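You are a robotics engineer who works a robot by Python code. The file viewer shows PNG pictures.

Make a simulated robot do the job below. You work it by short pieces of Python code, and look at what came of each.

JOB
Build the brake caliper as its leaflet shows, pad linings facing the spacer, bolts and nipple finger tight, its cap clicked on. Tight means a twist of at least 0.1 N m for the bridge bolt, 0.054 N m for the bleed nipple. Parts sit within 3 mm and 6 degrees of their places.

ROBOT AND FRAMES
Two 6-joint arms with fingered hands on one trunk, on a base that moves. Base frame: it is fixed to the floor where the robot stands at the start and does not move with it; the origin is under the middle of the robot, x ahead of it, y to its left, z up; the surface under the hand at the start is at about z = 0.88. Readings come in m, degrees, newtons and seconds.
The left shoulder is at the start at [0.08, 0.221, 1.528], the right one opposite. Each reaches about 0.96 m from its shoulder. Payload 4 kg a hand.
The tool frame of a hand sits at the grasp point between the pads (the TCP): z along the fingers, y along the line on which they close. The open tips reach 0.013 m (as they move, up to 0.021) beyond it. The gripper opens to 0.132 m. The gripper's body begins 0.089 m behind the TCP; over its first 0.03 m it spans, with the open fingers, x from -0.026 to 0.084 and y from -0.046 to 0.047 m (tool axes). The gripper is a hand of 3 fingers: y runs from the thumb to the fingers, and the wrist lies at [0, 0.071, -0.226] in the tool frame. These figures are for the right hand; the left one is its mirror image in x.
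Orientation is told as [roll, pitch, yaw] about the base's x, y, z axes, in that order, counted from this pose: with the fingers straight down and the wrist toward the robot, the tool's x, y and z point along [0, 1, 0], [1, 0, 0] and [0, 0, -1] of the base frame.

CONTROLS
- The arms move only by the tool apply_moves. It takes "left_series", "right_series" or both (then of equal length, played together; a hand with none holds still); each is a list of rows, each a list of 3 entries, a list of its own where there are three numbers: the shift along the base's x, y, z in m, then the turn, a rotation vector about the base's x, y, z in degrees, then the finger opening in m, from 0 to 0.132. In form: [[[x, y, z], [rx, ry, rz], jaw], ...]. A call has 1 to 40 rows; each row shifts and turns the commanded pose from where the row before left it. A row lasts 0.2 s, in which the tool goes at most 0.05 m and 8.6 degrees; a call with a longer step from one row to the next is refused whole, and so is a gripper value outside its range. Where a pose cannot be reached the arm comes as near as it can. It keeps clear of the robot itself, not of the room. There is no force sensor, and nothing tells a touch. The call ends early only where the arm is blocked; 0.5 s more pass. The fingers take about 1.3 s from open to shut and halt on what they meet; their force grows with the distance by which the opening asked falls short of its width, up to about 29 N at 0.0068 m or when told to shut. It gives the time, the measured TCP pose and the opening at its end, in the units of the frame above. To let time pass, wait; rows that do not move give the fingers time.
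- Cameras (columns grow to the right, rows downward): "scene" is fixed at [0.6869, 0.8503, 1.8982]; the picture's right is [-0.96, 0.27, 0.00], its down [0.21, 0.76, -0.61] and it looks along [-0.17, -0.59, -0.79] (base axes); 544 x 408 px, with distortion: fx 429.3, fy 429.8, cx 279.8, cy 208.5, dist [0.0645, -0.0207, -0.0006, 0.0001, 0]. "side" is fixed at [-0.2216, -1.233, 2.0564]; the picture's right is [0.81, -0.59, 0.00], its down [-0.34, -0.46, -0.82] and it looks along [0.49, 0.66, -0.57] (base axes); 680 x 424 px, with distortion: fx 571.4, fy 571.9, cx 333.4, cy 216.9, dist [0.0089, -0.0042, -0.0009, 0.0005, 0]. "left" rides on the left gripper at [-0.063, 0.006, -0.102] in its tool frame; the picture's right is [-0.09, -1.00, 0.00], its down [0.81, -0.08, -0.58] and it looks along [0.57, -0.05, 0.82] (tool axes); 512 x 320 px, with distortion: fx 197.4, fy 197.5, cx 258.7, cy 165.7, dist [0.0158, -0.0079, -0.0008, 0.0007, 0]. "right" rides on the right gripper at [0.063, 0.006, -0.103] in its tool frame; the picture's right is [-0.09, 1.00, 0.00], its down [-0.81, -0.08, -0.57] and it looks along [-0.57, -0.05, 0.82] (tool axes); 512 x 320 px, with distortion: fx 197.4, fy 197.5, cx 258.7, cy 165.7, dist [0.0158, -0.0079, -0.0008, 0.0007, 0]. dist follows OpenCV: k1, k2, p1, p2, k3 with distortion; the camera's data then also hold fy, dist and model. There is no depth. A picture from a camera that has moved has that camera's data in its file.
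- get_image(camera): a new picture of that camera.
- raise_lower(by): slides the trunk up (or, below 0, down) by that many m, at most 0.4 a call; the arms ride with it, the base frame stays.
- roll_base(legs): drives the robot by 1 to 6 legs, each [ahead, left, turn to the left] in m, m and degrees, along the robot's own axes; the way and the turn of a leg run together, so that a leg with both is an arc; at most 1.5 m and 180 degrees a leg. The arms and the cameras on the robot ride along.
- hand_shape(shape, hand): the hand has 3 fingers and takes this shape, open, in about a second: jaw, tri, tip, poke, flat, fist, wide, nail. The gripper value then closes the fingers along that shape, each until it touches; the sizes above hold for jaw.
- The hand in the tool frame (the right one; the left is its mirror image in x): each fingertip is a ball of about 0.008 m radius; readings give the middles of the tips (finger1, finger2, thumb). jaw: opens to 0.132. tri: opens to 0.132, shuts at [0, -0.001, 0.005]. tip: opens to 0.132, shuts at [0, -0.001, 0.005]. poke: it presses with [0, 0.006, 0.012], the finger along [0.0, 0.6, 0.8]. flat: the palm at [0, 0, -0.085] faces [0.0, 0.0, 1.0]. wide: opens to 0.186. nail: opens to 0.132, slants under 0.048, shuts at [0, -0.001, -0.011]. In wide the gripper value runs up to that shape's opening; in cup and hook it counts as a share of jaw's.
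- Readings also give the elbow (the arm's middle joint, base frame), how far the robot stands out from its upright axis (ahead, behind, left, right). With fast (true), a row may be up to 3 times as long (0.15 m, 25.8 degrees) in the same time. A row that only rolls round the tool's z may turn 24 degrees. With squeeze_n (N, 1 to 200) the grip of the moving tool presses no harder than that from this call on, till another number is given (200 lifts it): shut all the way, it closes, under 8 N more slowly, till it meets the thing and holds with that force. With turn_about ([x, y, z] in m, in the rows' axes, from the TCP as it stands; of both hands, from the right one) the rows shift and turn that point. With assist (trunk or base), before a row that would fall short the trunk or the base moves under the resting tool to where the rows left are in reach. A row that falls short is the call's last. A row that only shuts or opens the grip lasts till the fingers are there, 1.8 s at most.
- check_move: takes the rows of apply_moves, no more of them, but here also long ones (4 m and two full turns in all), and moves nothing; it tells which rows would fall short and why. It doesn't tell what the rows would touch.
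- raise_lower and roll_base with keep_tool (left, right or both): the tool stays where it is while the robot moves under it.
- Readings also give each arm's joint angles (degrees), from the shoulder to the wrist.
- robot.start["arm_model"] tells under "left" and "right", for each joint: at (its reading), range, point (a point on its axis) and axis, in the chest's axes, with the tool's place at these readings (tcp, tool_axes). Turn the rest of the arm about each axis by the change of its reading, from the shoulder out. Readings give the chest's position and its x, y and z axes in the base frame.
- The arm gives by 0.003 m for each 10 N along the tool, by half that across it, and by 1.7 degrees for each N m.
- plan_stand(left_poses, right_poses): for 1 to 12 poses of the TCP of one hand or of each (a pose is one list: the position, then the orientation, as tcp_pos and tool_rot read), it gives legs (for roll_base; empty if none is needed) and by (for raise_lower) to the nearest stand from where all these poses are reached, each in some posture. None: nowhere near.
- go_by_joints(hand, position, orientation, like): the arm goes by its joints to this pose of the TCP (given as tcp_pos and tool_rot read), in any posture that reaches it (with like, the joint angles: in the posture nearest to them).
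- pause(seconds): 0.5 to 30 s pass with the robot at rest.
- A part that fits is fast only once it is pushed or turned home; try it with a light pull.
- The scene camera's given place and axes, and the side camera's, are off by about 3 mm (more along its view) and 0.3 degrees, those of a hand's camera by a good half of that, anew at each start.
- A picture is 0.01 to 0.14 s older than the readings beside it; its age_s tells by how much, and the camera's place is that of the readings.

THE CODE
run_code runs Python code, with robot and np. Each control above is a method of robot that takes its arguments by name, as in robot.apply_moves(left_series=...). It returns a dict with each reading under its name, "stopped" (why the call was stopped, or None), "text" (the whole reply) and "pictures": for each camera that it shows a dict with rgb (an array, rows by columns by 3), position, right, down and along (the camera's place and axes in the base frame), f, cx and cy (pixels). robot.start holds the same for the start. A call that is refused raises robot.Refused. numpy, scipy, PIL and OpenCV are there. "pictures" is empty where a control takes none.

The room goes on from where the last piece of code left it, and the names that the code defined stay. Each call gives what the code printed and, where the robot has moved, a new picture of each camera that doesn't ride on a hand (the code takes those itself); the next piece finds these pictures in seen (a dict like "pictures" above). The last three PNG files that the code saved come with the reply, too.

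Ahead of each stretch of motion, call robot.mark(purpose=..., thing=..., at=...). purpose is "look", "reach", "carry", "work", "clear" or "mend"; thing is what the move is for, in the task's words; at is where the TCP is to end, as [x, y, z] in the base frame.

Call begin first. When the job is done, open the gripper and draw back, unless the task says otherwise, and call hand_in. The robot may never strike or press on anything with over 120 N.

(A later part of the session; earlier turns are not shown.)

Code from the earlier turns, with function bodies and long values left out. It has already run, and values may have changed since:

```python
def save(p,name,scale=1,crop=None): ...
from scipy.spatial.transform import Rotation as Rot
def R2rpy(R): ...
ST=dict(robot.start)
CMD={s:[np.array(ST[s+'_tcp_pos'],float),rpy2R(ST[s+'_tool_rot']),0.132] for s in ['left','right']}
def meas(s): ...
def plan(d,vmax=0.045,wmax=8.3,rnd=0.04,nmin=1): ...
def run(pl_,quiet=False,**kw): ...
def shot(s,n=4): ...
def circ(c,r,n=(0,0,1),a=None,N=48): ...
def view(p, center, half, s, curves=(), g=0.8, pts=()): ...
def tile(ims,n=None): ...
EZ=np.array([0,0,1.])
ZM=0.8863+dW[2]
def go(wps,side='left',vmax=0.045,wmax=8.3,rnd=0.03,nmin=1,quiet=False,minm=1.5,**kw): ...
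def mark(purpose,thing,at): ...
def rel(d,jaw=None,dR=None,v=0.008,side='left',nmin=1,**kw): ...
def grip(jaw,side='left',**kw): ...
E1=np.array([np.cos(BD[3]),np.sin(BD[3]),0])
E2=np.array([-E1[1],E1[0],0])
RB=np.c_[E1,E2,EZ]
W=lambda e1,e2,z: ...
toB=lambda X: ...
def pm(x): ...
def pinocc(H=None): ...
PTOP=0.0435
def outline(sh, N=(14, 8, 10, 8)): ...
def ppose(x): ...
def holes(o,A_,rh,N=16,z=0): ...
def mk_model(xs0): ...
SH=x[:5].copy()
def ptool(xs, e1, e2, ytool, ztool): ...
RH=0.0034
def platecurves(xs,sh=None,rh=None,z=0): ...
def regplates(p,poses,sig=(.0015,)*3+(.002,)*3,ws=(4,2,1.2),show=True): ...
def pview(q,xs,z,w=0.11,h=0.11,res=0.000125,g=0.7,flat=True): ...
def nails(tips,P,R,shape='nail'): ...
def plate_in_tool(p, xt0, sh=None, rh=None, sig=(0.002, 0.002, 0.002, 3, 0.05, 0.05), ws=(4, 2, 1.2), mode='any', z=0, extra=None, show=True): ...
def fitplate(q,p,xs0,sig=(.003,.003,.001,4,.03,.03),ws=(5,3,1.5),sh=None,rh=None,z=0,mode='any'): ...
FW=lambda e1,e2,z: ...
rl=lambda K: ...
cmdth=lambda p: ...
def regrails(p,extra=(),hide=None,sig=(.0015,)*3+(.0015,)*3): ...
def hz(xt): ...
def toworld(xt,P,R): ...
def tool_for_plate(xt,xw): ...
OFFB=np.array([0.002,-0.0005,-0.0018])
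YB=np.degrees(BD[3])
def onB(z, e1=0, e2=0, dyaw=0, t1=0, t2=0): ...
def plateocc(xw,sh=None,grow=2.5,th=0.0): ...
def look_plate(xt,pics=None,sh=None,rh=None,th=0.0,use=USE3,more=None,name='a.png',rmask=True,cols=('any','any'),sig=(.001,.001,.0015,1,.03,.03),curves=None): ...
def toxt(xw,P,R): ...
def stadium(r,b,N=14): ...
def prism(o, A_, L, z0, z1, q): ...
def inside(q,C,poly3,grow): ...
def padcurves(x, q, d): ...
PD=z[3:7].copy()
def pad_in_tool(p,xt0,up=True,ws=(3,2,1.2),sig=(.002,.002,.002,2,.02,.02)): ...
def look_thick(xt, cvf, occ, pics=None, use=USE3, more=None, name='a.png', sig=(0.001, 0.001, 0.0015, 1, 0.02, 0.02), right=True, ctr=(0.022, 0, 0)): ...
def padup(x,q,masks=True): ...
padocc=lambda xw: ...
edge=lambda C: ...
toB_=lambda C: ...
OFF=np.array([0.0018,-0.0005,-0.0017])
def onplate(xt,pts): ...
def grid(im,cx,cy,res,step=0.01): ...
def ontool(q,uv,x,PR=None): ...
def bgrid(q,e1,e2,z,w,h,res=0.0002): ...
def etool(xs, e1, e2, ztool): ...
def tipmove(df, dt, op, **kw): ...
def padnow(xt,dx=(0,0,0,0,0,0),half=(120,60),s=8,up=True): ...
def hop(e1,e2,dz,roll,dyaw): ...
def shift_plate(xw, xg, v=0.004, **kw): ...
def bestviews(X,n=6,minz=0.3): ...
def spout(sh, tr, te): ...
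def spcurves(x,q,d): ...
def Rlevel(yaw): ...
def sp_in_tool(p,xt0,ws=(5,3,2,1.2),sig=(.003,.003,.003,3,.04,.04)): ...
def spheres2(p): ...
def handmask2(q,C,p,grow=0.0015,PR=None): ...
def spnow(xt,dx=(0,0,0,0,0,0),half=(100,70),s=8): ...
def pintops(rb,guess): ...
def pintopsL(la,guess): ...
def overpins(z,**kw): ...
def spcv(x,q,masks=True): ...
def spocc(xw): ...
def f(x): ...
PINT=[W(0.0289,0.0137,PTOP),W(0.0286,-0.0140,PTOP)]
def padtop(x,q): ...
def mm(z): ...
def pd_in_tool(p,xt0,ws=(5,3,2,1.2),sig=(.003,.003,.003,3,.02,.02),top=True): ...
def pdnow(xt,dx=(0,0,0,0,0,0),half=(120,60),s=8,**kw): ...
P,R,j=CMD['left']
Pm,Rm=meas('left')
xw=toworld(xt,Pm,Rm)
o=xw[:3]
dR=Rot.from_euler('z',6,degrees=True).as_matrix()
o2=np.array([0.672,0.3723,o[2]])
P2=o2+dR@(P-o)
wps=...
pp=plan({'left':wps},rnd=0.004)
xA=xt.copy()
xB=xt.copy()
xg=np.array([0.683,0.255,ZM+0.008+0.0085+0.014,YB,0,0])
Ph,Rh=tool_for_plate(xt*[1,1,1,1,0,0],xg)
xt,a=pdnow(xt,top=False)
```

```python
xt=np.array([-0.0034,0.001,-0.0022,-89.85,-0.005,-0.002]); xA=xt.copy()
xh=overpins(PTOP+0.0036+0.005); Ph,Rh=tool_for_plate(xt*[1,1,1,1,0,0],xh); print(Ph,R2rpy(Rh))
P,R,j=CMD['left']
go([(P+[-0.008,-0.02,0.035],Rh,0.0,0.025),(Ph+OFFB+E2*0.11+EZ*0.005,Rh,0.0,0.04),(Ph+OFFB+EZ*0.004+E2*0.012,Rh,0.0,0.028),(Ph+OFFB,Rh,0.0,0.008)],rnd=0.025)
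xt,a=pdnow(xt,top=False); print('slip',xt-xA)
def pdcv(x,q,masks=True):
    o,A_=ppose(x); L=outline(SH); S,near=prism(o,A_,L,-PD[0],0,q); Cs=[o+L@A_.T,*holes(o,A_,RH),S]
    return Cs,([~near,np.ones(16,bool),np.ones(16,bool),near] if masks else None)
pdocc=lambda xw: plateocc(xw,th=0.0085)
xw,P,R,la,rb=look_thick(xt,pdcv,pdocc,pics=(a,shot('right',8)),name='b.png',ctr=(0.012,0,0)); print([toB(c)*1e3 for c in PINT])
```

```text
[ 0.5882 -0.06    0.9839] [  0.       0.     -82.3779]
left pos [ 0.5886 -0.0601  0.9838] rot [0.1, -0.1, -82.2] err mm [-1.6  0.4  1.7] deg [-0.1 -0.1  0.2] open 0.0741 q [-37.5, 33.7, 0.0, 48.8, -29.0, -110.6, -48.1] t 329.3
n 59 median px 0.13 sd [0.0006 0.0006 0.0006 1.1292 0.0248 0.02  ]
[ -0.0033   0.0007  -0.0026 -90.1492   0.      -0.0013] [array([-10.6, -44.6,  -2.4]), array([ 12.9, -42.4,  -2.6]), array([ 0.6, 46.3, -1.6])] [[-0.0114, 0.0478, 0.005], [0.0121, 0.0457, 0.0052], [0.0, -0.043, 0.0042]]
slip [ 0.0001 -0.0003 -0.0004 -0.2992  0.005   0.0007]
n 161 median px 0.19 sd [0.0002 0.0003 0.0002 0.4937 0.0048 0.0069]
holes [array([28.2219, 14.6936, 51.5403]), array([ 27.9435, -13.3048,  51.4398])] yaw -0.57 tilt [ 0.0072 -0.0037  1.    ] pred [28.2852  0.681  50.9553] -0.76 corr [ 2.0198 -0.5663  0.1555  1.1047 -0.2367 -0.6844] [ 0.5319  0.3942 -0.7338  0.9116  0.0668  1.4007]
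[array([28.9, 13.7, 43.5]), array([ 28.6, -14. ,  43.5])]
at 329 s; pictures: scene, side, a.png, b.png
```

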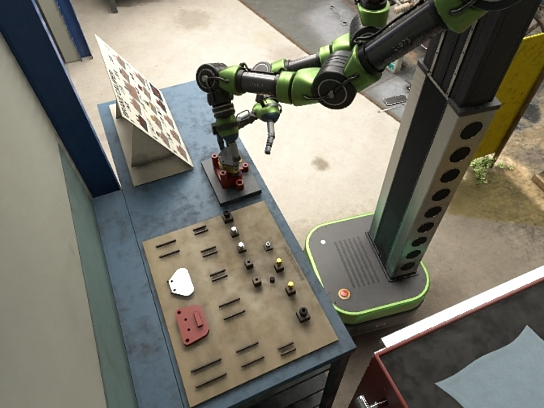

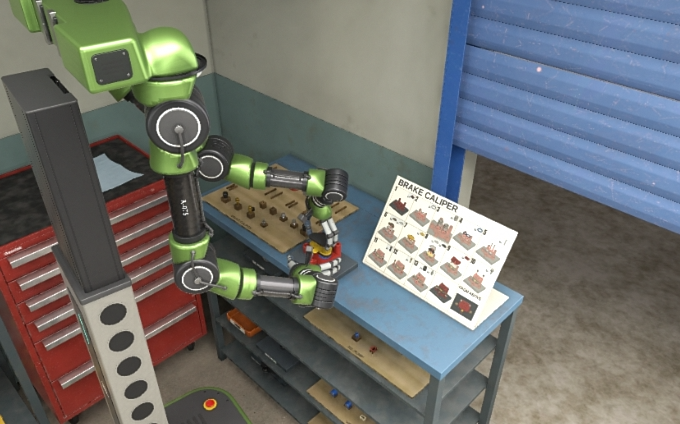

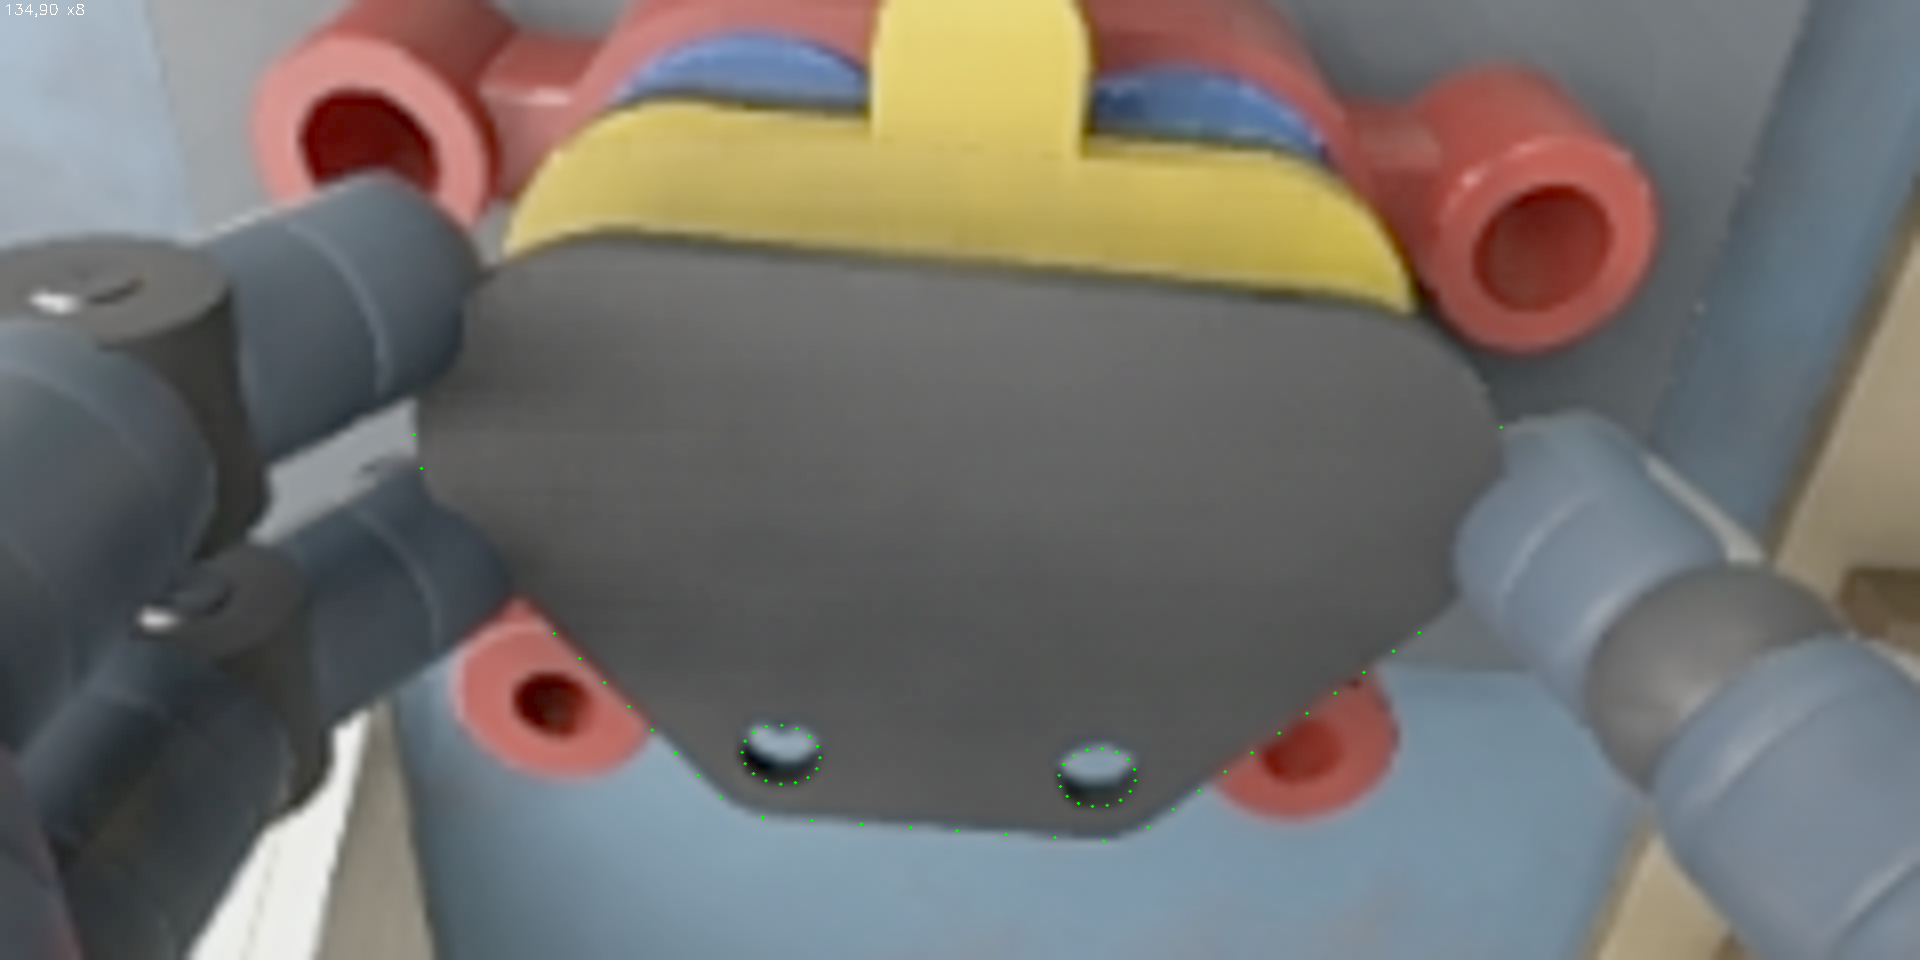

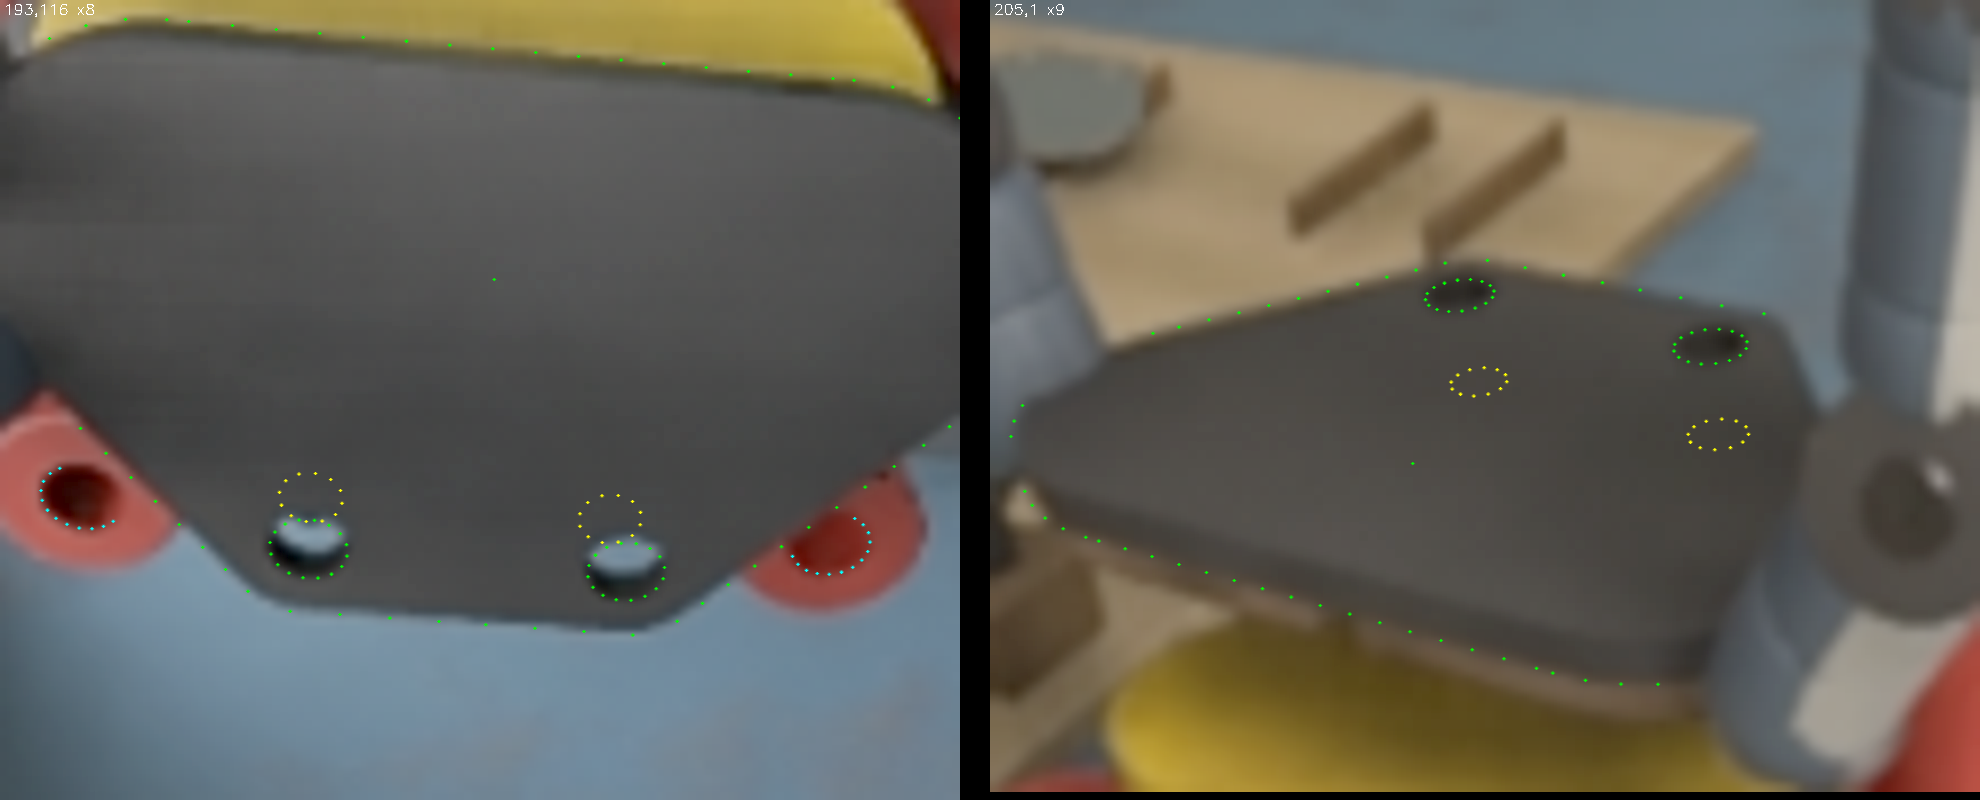

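```python
xt=toxt(xw,P,R); xA=xt.copy()
rel(E1*0.0007-E2*0.0008-EZ*0.0037,v=0.002)
xw,P,R,la,rb=look_thick(xt,pdcv,pdocc,name='b.png',ctr=(0.02,0,0)); print(toxt(xw,P,R)-xA)
o,A_=ppose(xw)
save(tile([view(la,o+A_@[0.029,s*0.014,0],14,30,[circ(c,0.0029,N=24),holes(o,A_,RH)[k]],g=0.6) for k,(s,c) in enumerate(zip((1,-1),PINT))]),'a.png')
```

```text
left pos [ 0.5902 -0.0593  0.9807] rot [0.1, 0.0, -82.2] err mm [-0.8  1.9  2.3] deg [ 0.  -0.1  0.2] open 0.0741 q [-37.4, 34.3, 0.0, 47.3, -28.9, -109.7, -47.7] t 330.0
n 158 median px 0.16 sd [0.0002 0.0003 0.0002 0.4702 0.0046 0.0068]
holes [array([30.0472, 14.8272, 48.2033]), array([ 29.7578, -13.171 ,  48.0866])] yaw -0.59 tilt [ 0.0077 -0.0042  1.    ] pred [29.8542  0.8272 48.2097] -0.57 corr [ 0.2982 -0.3513  0.0122  0.3986  0.8103 -1.5476] [ 0.5019  0.3135 -0.7129  0.844   0.2861  1.5437]
[ 0.     -0.     -0.0001 -0.024   0.      0.0008]
at 330 s; pictures: scene, side, b.png, a.png
```

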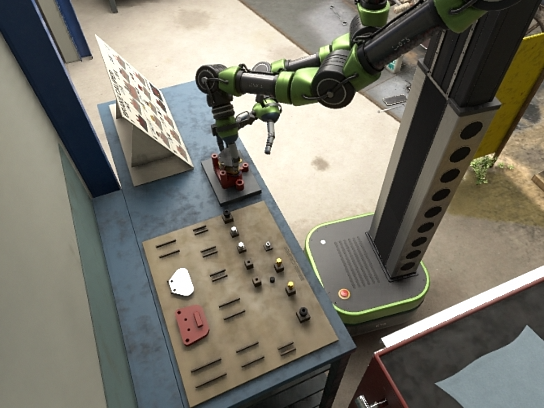

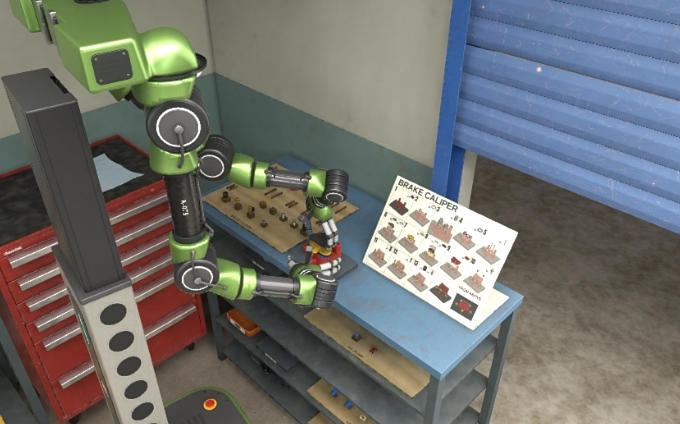

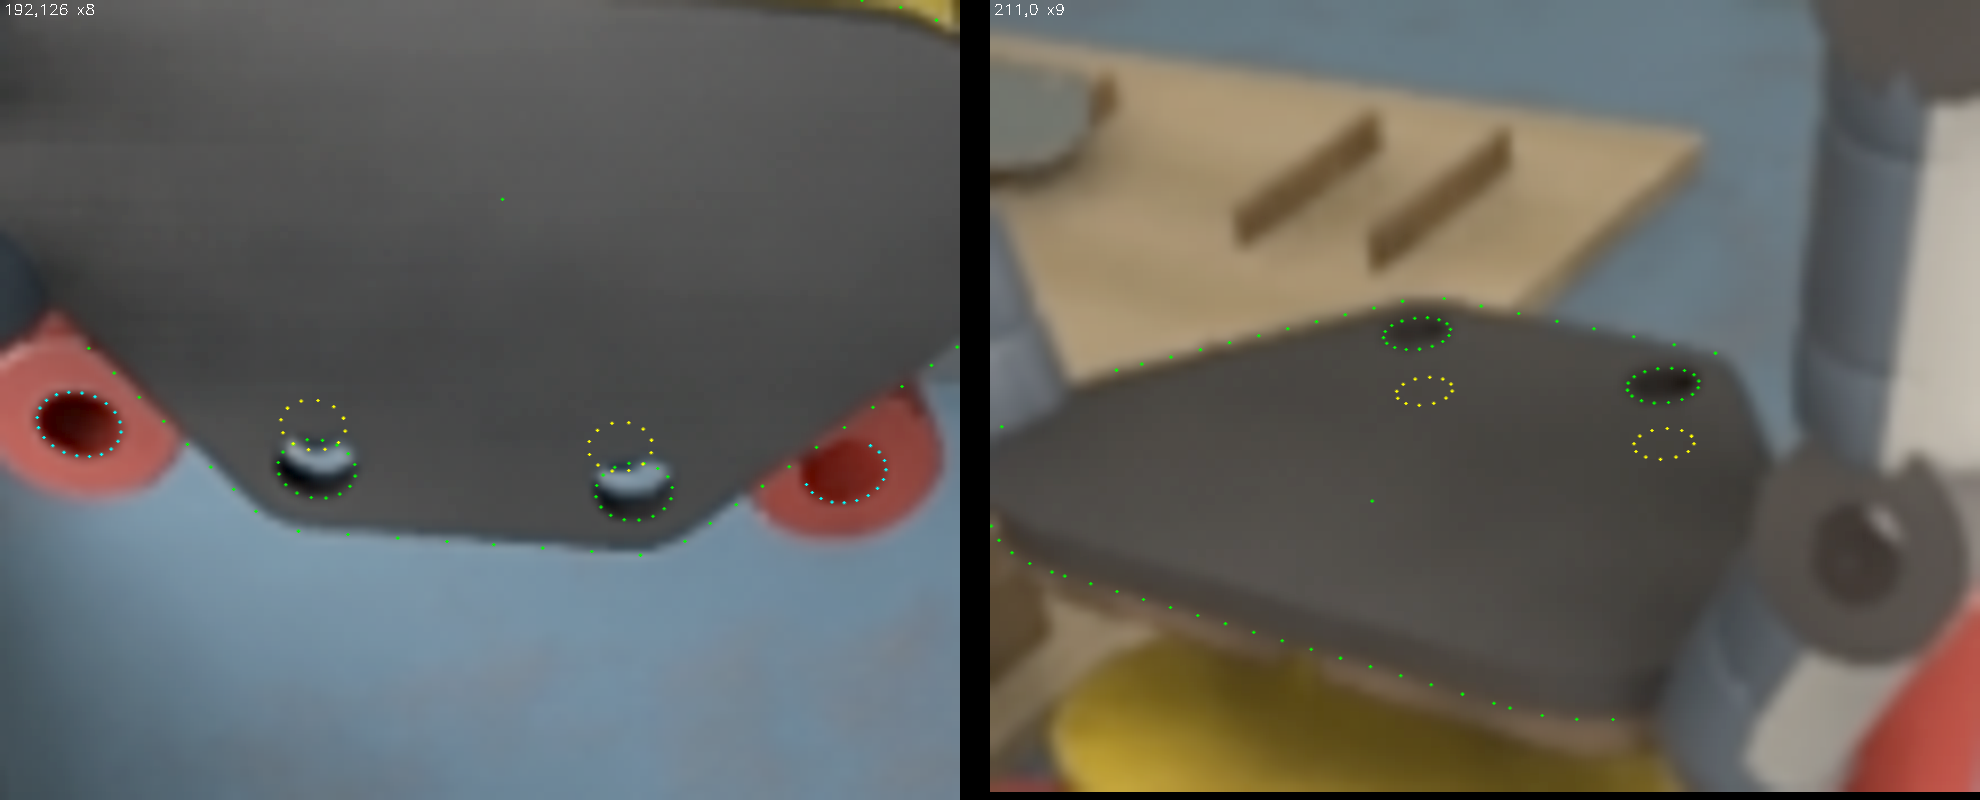

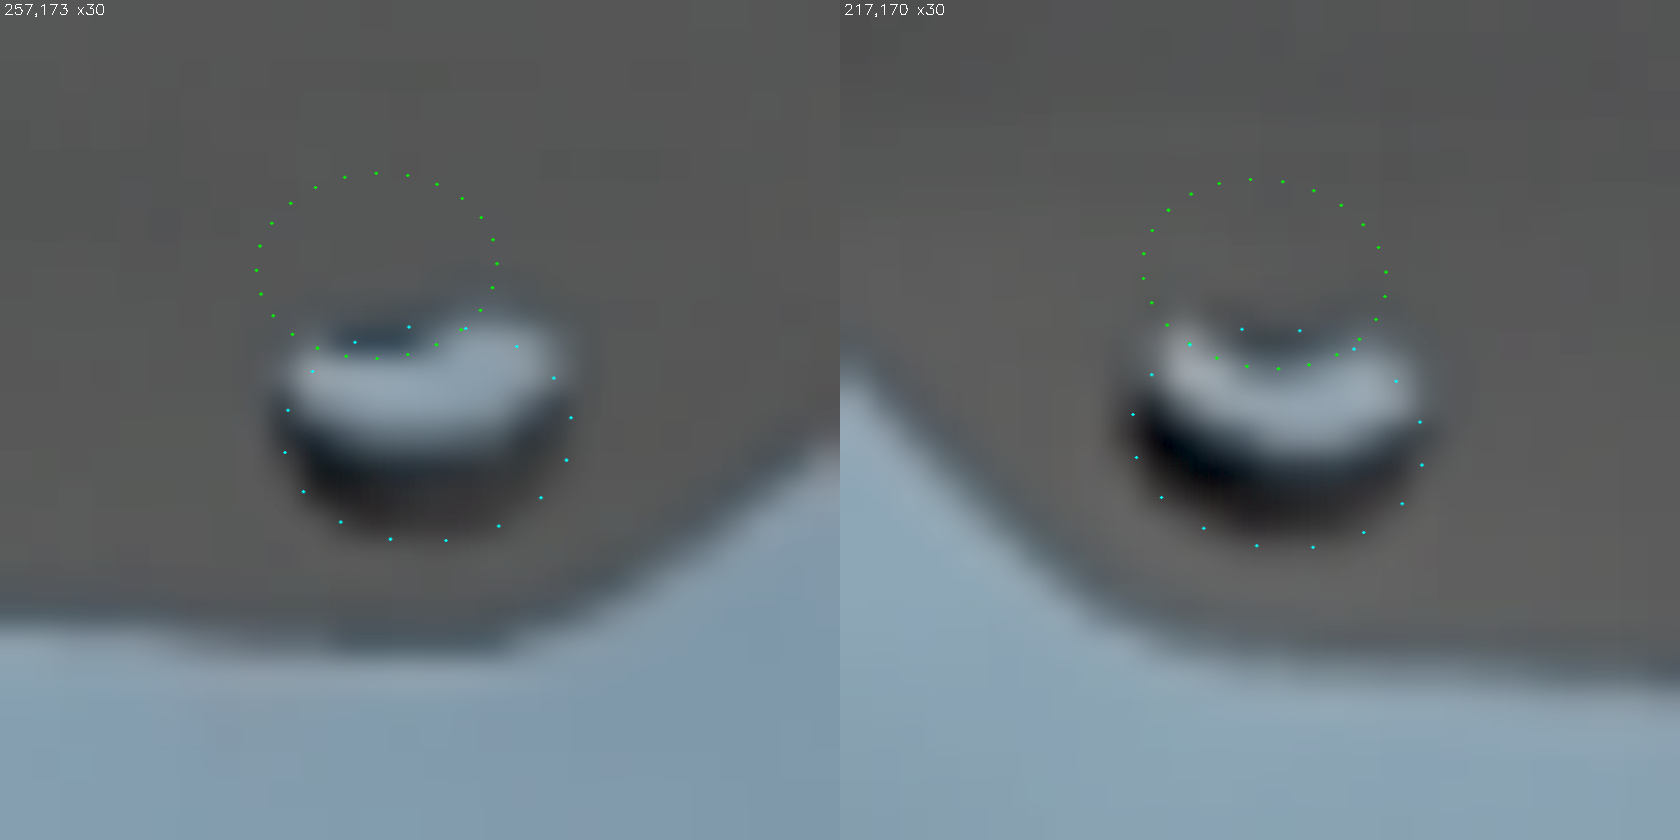

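```python
rel(-E1*0.001-E2*0.0011)
xw,P,R,la,rb=look_thick(xt,pdcv,pdocc,name='b.png',ctr=(0.02,0,0)); print(toxt(xw,P,R)-xA)
```

```text
left pos [ 0.5896 -0.062   0.9796] rot [0.1, -0.1, -82.2] err mm [-0.5  0.4  1.2] deg [-0.1 -0.1  0.2] open 0.0741 q [-37.6, 34.2, 0.0, 47.3, -28.8, -109.7, -47.5] t 330.6
n 159 median px 0.17 sd [0.0002 0.0003 0.0002 0.5114 0.0049 0.0074]
holes [array([28.7069, 13.716 , 47.403 ]), array([ 28.4133, -14.2822,  47.2937])] yaw -0.6 tilt [ 0.0067 -0.004   1.    ] pred [28.5416 -0.3402 47.3627] -0.55 corr [ 0.8751 -1.7681  0.2836  4.1634  0.1015 -0.0965] [ 0.4167  0.3451 -0.8344  0.7522  0.7231  1.3729]
[ 0.0001 -0.     -0.0001 -0.0473  0.0004  0.0029]
at 331 s; pictures: scene, side, b.png
```

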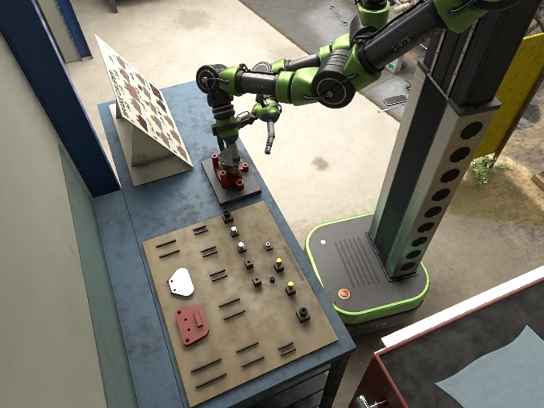

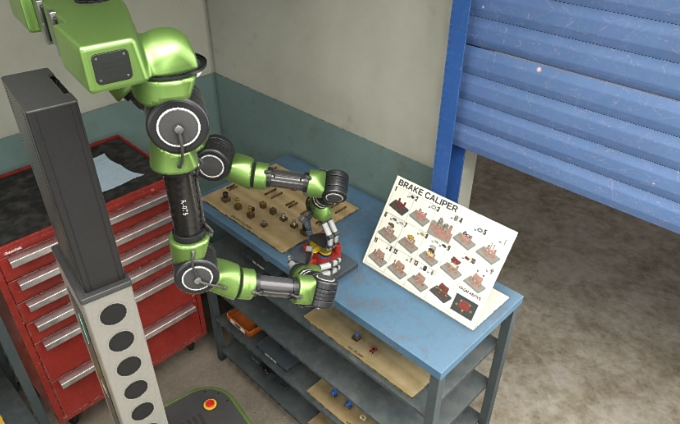

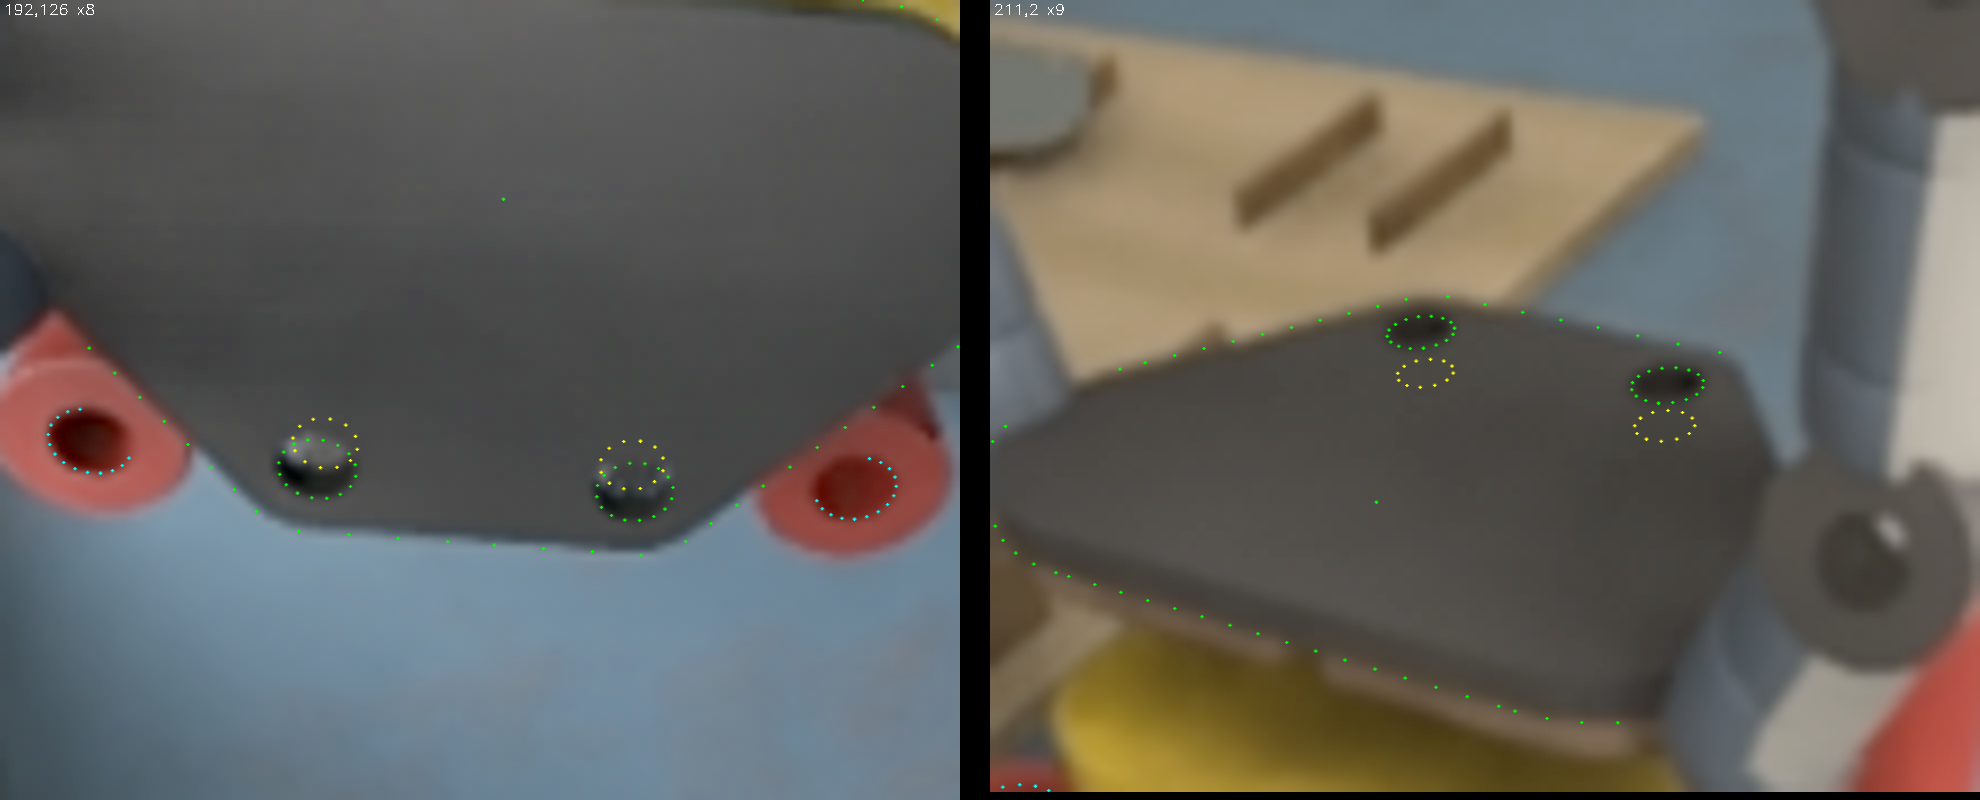

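```python
import inspect
rel([0,0,-0.007],v=0.0025)
xw,P,R,la,rb=look_thick(xt,pdcv,pdocc,name='b.png',ctr=(0.02,0,0))
print(toxt(xw,P,R)-xA, ST['left_opening'])
```

```text
left pos [ 0.5879 -0.0595  0.9717] rot [0.1, 0.0, -82.2] err mm [-2.2  2.9  0.3] deg [ 0.  -0.1  0.2] open 0.0741 q [-37.6, 34.8, 0.0, 45.2, -28.5, -108.3, -46.7] t 331.7
n 142 median px 0.14 sd [0.0002 0.0003 0.0002 0.4899 0.0054 0.0087]
holes [array([28.5106, 13.8587, 40.2641]), array([ 28.2854, -14.1399,  40.0909])] yaw -0.46 tilt [ 0.0112 -0.0063  0.9999] pred [28.223  -0.2208 40.6098] -0.54 corr [ 1.3823 -0.9038  1.6283  1.2211  0.7787  2.2316] [ 0.522   0.3322 -0.6871  0.6058 -0.0183  1.1283]
[ 0.     -0.0002 -0.0004  0.0818 -0.0017 -0.002 ] 0.0741
at 332 s; pictures: scene, side, b.png
```

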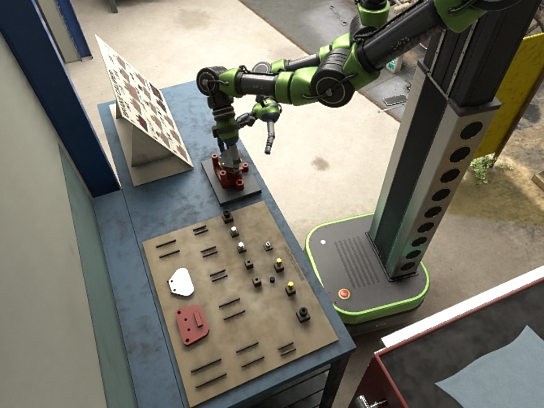

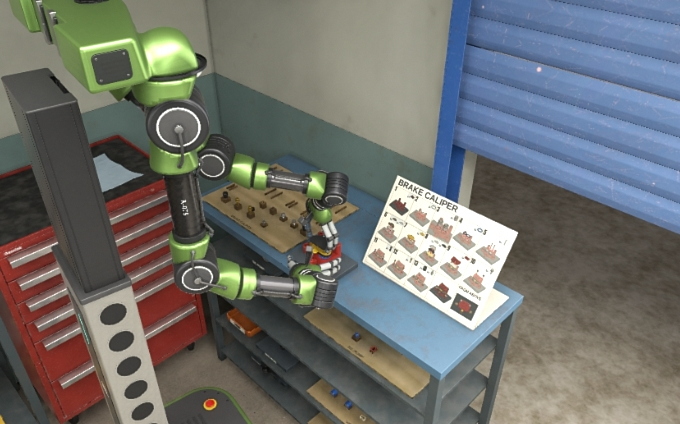

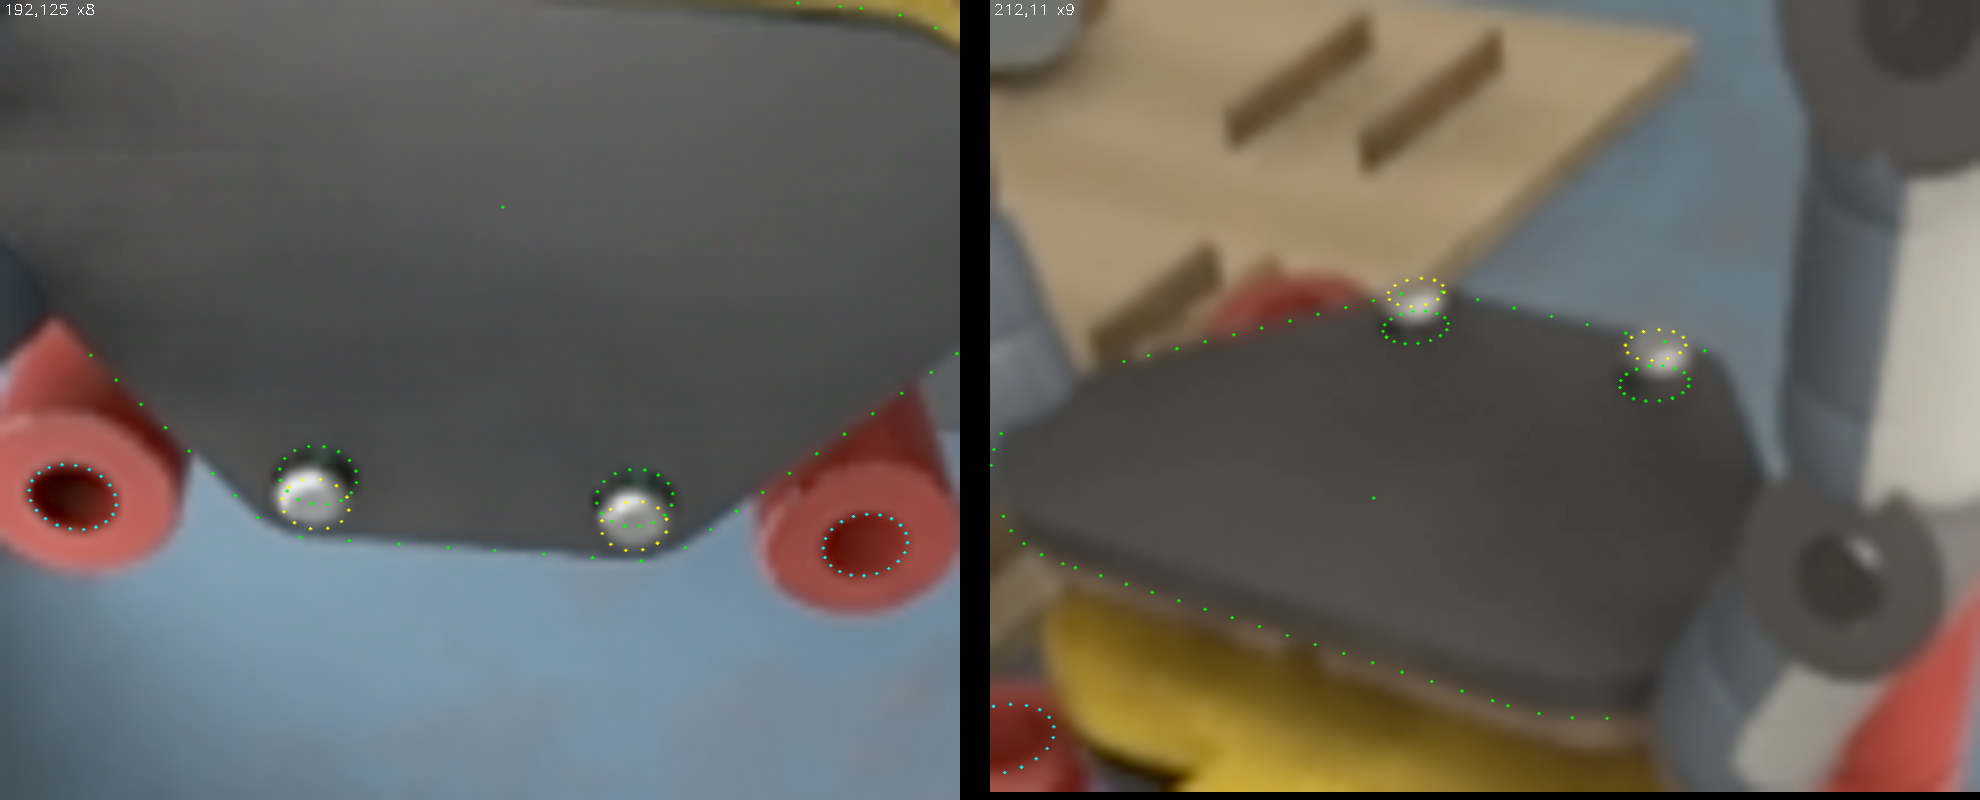

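```python
shift_plate(xw,onB(0.0315,e1=-0.0002),v=0.003)
xw,P,R,la,rb=look_thick(xt,pdcv,pdocc,name='b.png',ctr=(0.02,0,0))
print(toxt(xw,P,R)-xA, ST['left_opening'])
```

```text
left pos [ 0.5895 -0.0607  0.9651] rot [0.9, -0.1, -81.7] err mm [-1.   1.7  2.7] deg [ 0.3 -0.2  0.2] open 0.0741 q [-37.7, 35.2, 0.0, 43.0, -28.2, -106.5, -44.9] t 332.7
n 108 median px 0.19 sd [0.0002 0.0004 0.0004 0.5204 0.0087 0.0104]
holes [array([29.4167, 13.1515, 32.2211]), array([ 29.3936, -14.8483,  32.1344])] yaw -0.05 tilt [-0.0021 -0.0031  1.    ] pred [29.2971 -0.8722 32.4484] -0.13 corr [ 0.195  -0.6397  1.1633  0.1431  0.378   0.2906] [ 0.6082  0.197  -0.6069  0.1531 -0.3705  0.9079]
[-0.     -0.0001 -0.0002  0.0811 -0.0031 -0.0019] 0.0741
at 333 s; pictures: scene, side, b.png
```

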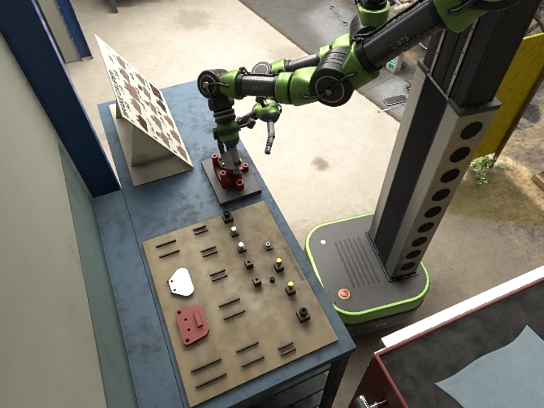

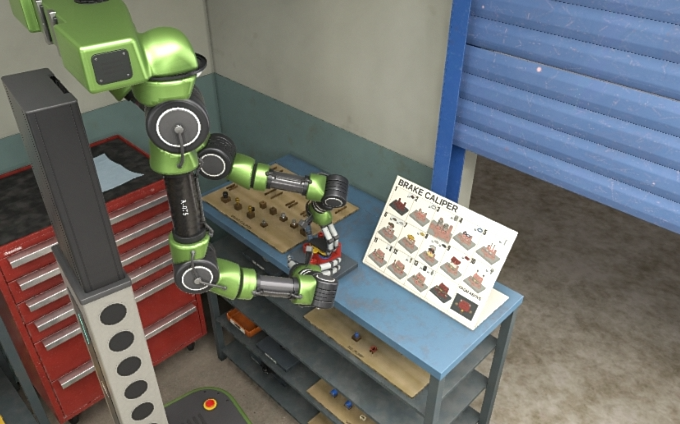

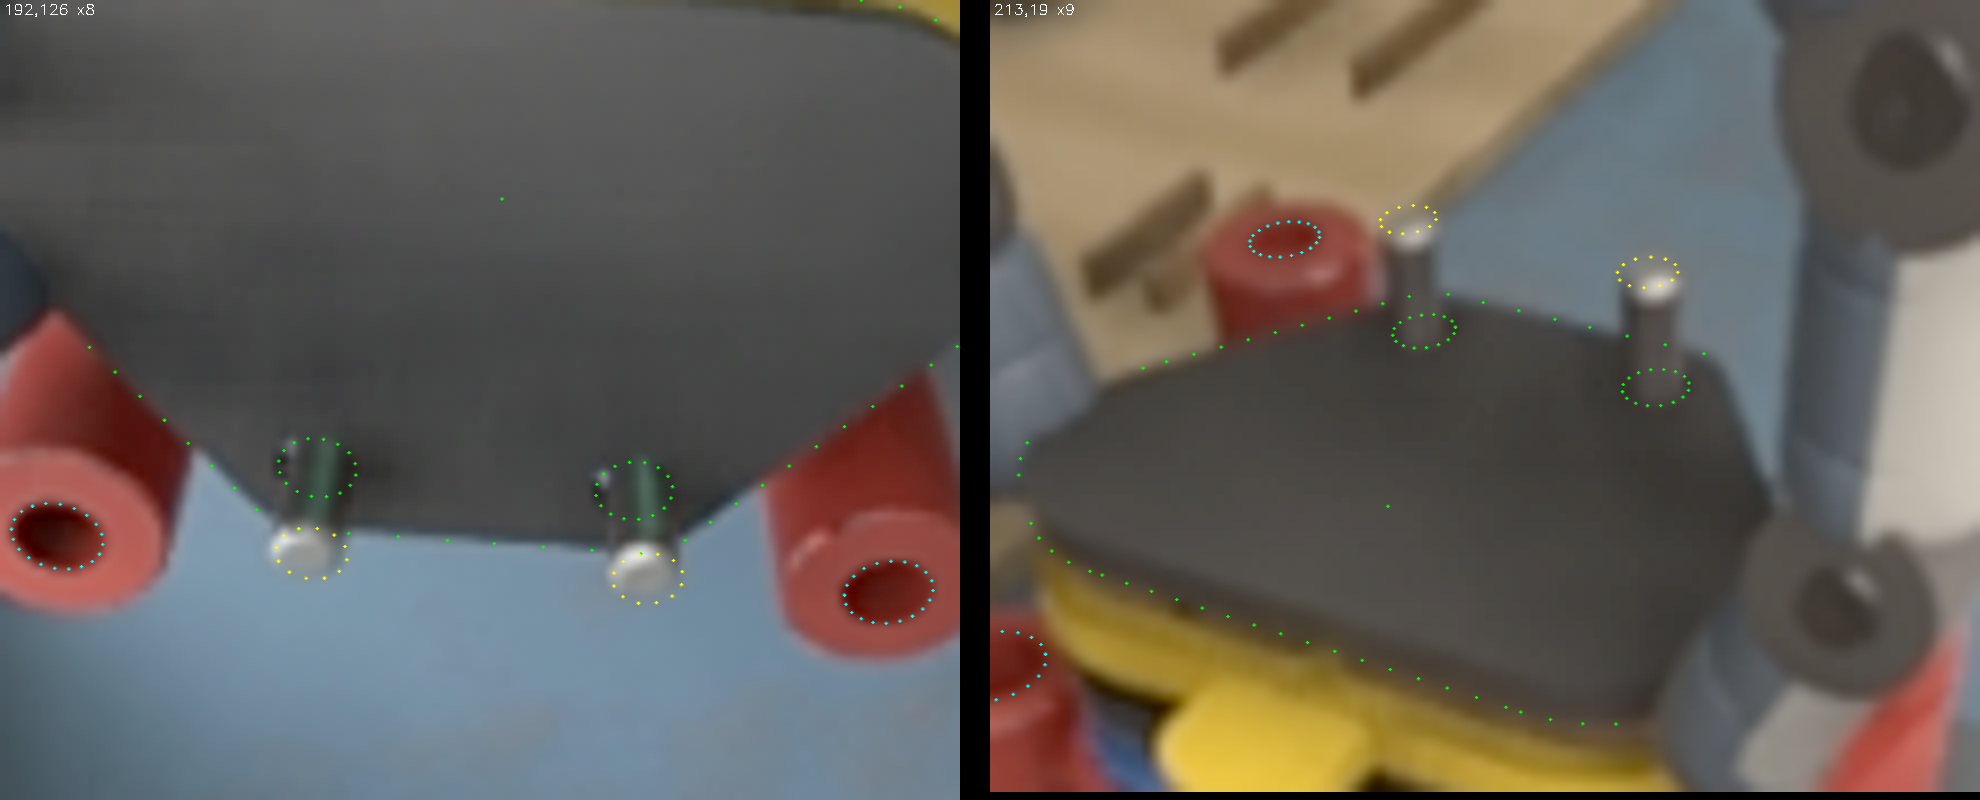

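```python
rel(RB@np.array([-0.0002,0.0005,-0.0013]),v=0.002)
x1,P,R,la,rb=look_thick(xt,pdcv,pdocc,name='a.png',ctr=(0.02,0,0))
print(toxt(x1,P,R)-xA, ST['left_opening'])
mark('clear','second brake pad',meas('left')[0]+[0,0,0.05])
grip(0.088)
P,R=meas('left')
xw,P,R,la,rb=look_thick(toxt(x1,P,R),pdcv,pdocc,name='b.png',ctr=(0.02,0,0))
pt_=pintopsL(la,PINT)
```

```text
left pos [ 0.5895 -0.06    0.9625] rot [0.9, -0.1, -81.7] err mm [-0.7  2.   1.4] deg [ 0.3 -0.2  0.2] open 0.0741 q [-37.7, 35.1, 0.0, 42.9, -28.2, -106.3, -44.8] t 333.2
n 104 median px 0.16 sd [0.0003 0.0003 0.0004 0.6082 0.0094 0.0146]
holes [array([29.078 , 13.8667, 30.6225]), array([ 29.2067, -14.1324,  30.4396])] yaw 0.26 tilt [-0.0007 -0.0065  1.    ] pred [28.8579 -0.2786 31.1397] -0.1 corr [ 0.6323 -0.9839 -0.0468  0.9305  0.1488 -0.3909] [ 0.5967  0.2742 -0.6307  0.3994 -0.292   0.6853]
[-0.     -0.0003 -0.0004  0.3682 -0.007  -0.0058] 0.0741
opening 0.0877 [[-0.0113, 0.0531, 0.0052], [0.0125, 0.0519, 0.005], [-0.0002, -0.0529, 0.0037]] [0.5894, -0.06, 0.9626] t 334.3
n 127 median px 0.15 sd [0.0002 0.0003 0.0003 0.5015 0.0083 0.0113]
holes [array([29.065 , 13.887 , 30.4129]), array([ 29.259 , -14.1115,  30.201 ])] yaw 0.4 tilt [ 0.0026 -0.0075  1.    ] pred [27.7296 -0.3243 30.4526] 0.2 corr [ 0.5412 -0.9847 -0.104   0.8437  0.7054 -0.3152] [ 0.4959  0.2505 -0.6735  0.136   0.0387  0.8588]
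[269.7005 197.1264   4.8508] [26.6752 12.2556 43.5   ]
[227.519  194.3261   3.9788] [ 26.7183 -15.0975  43.5   ]
at 334 s; pictures: scene, side, a.png, b.png
```

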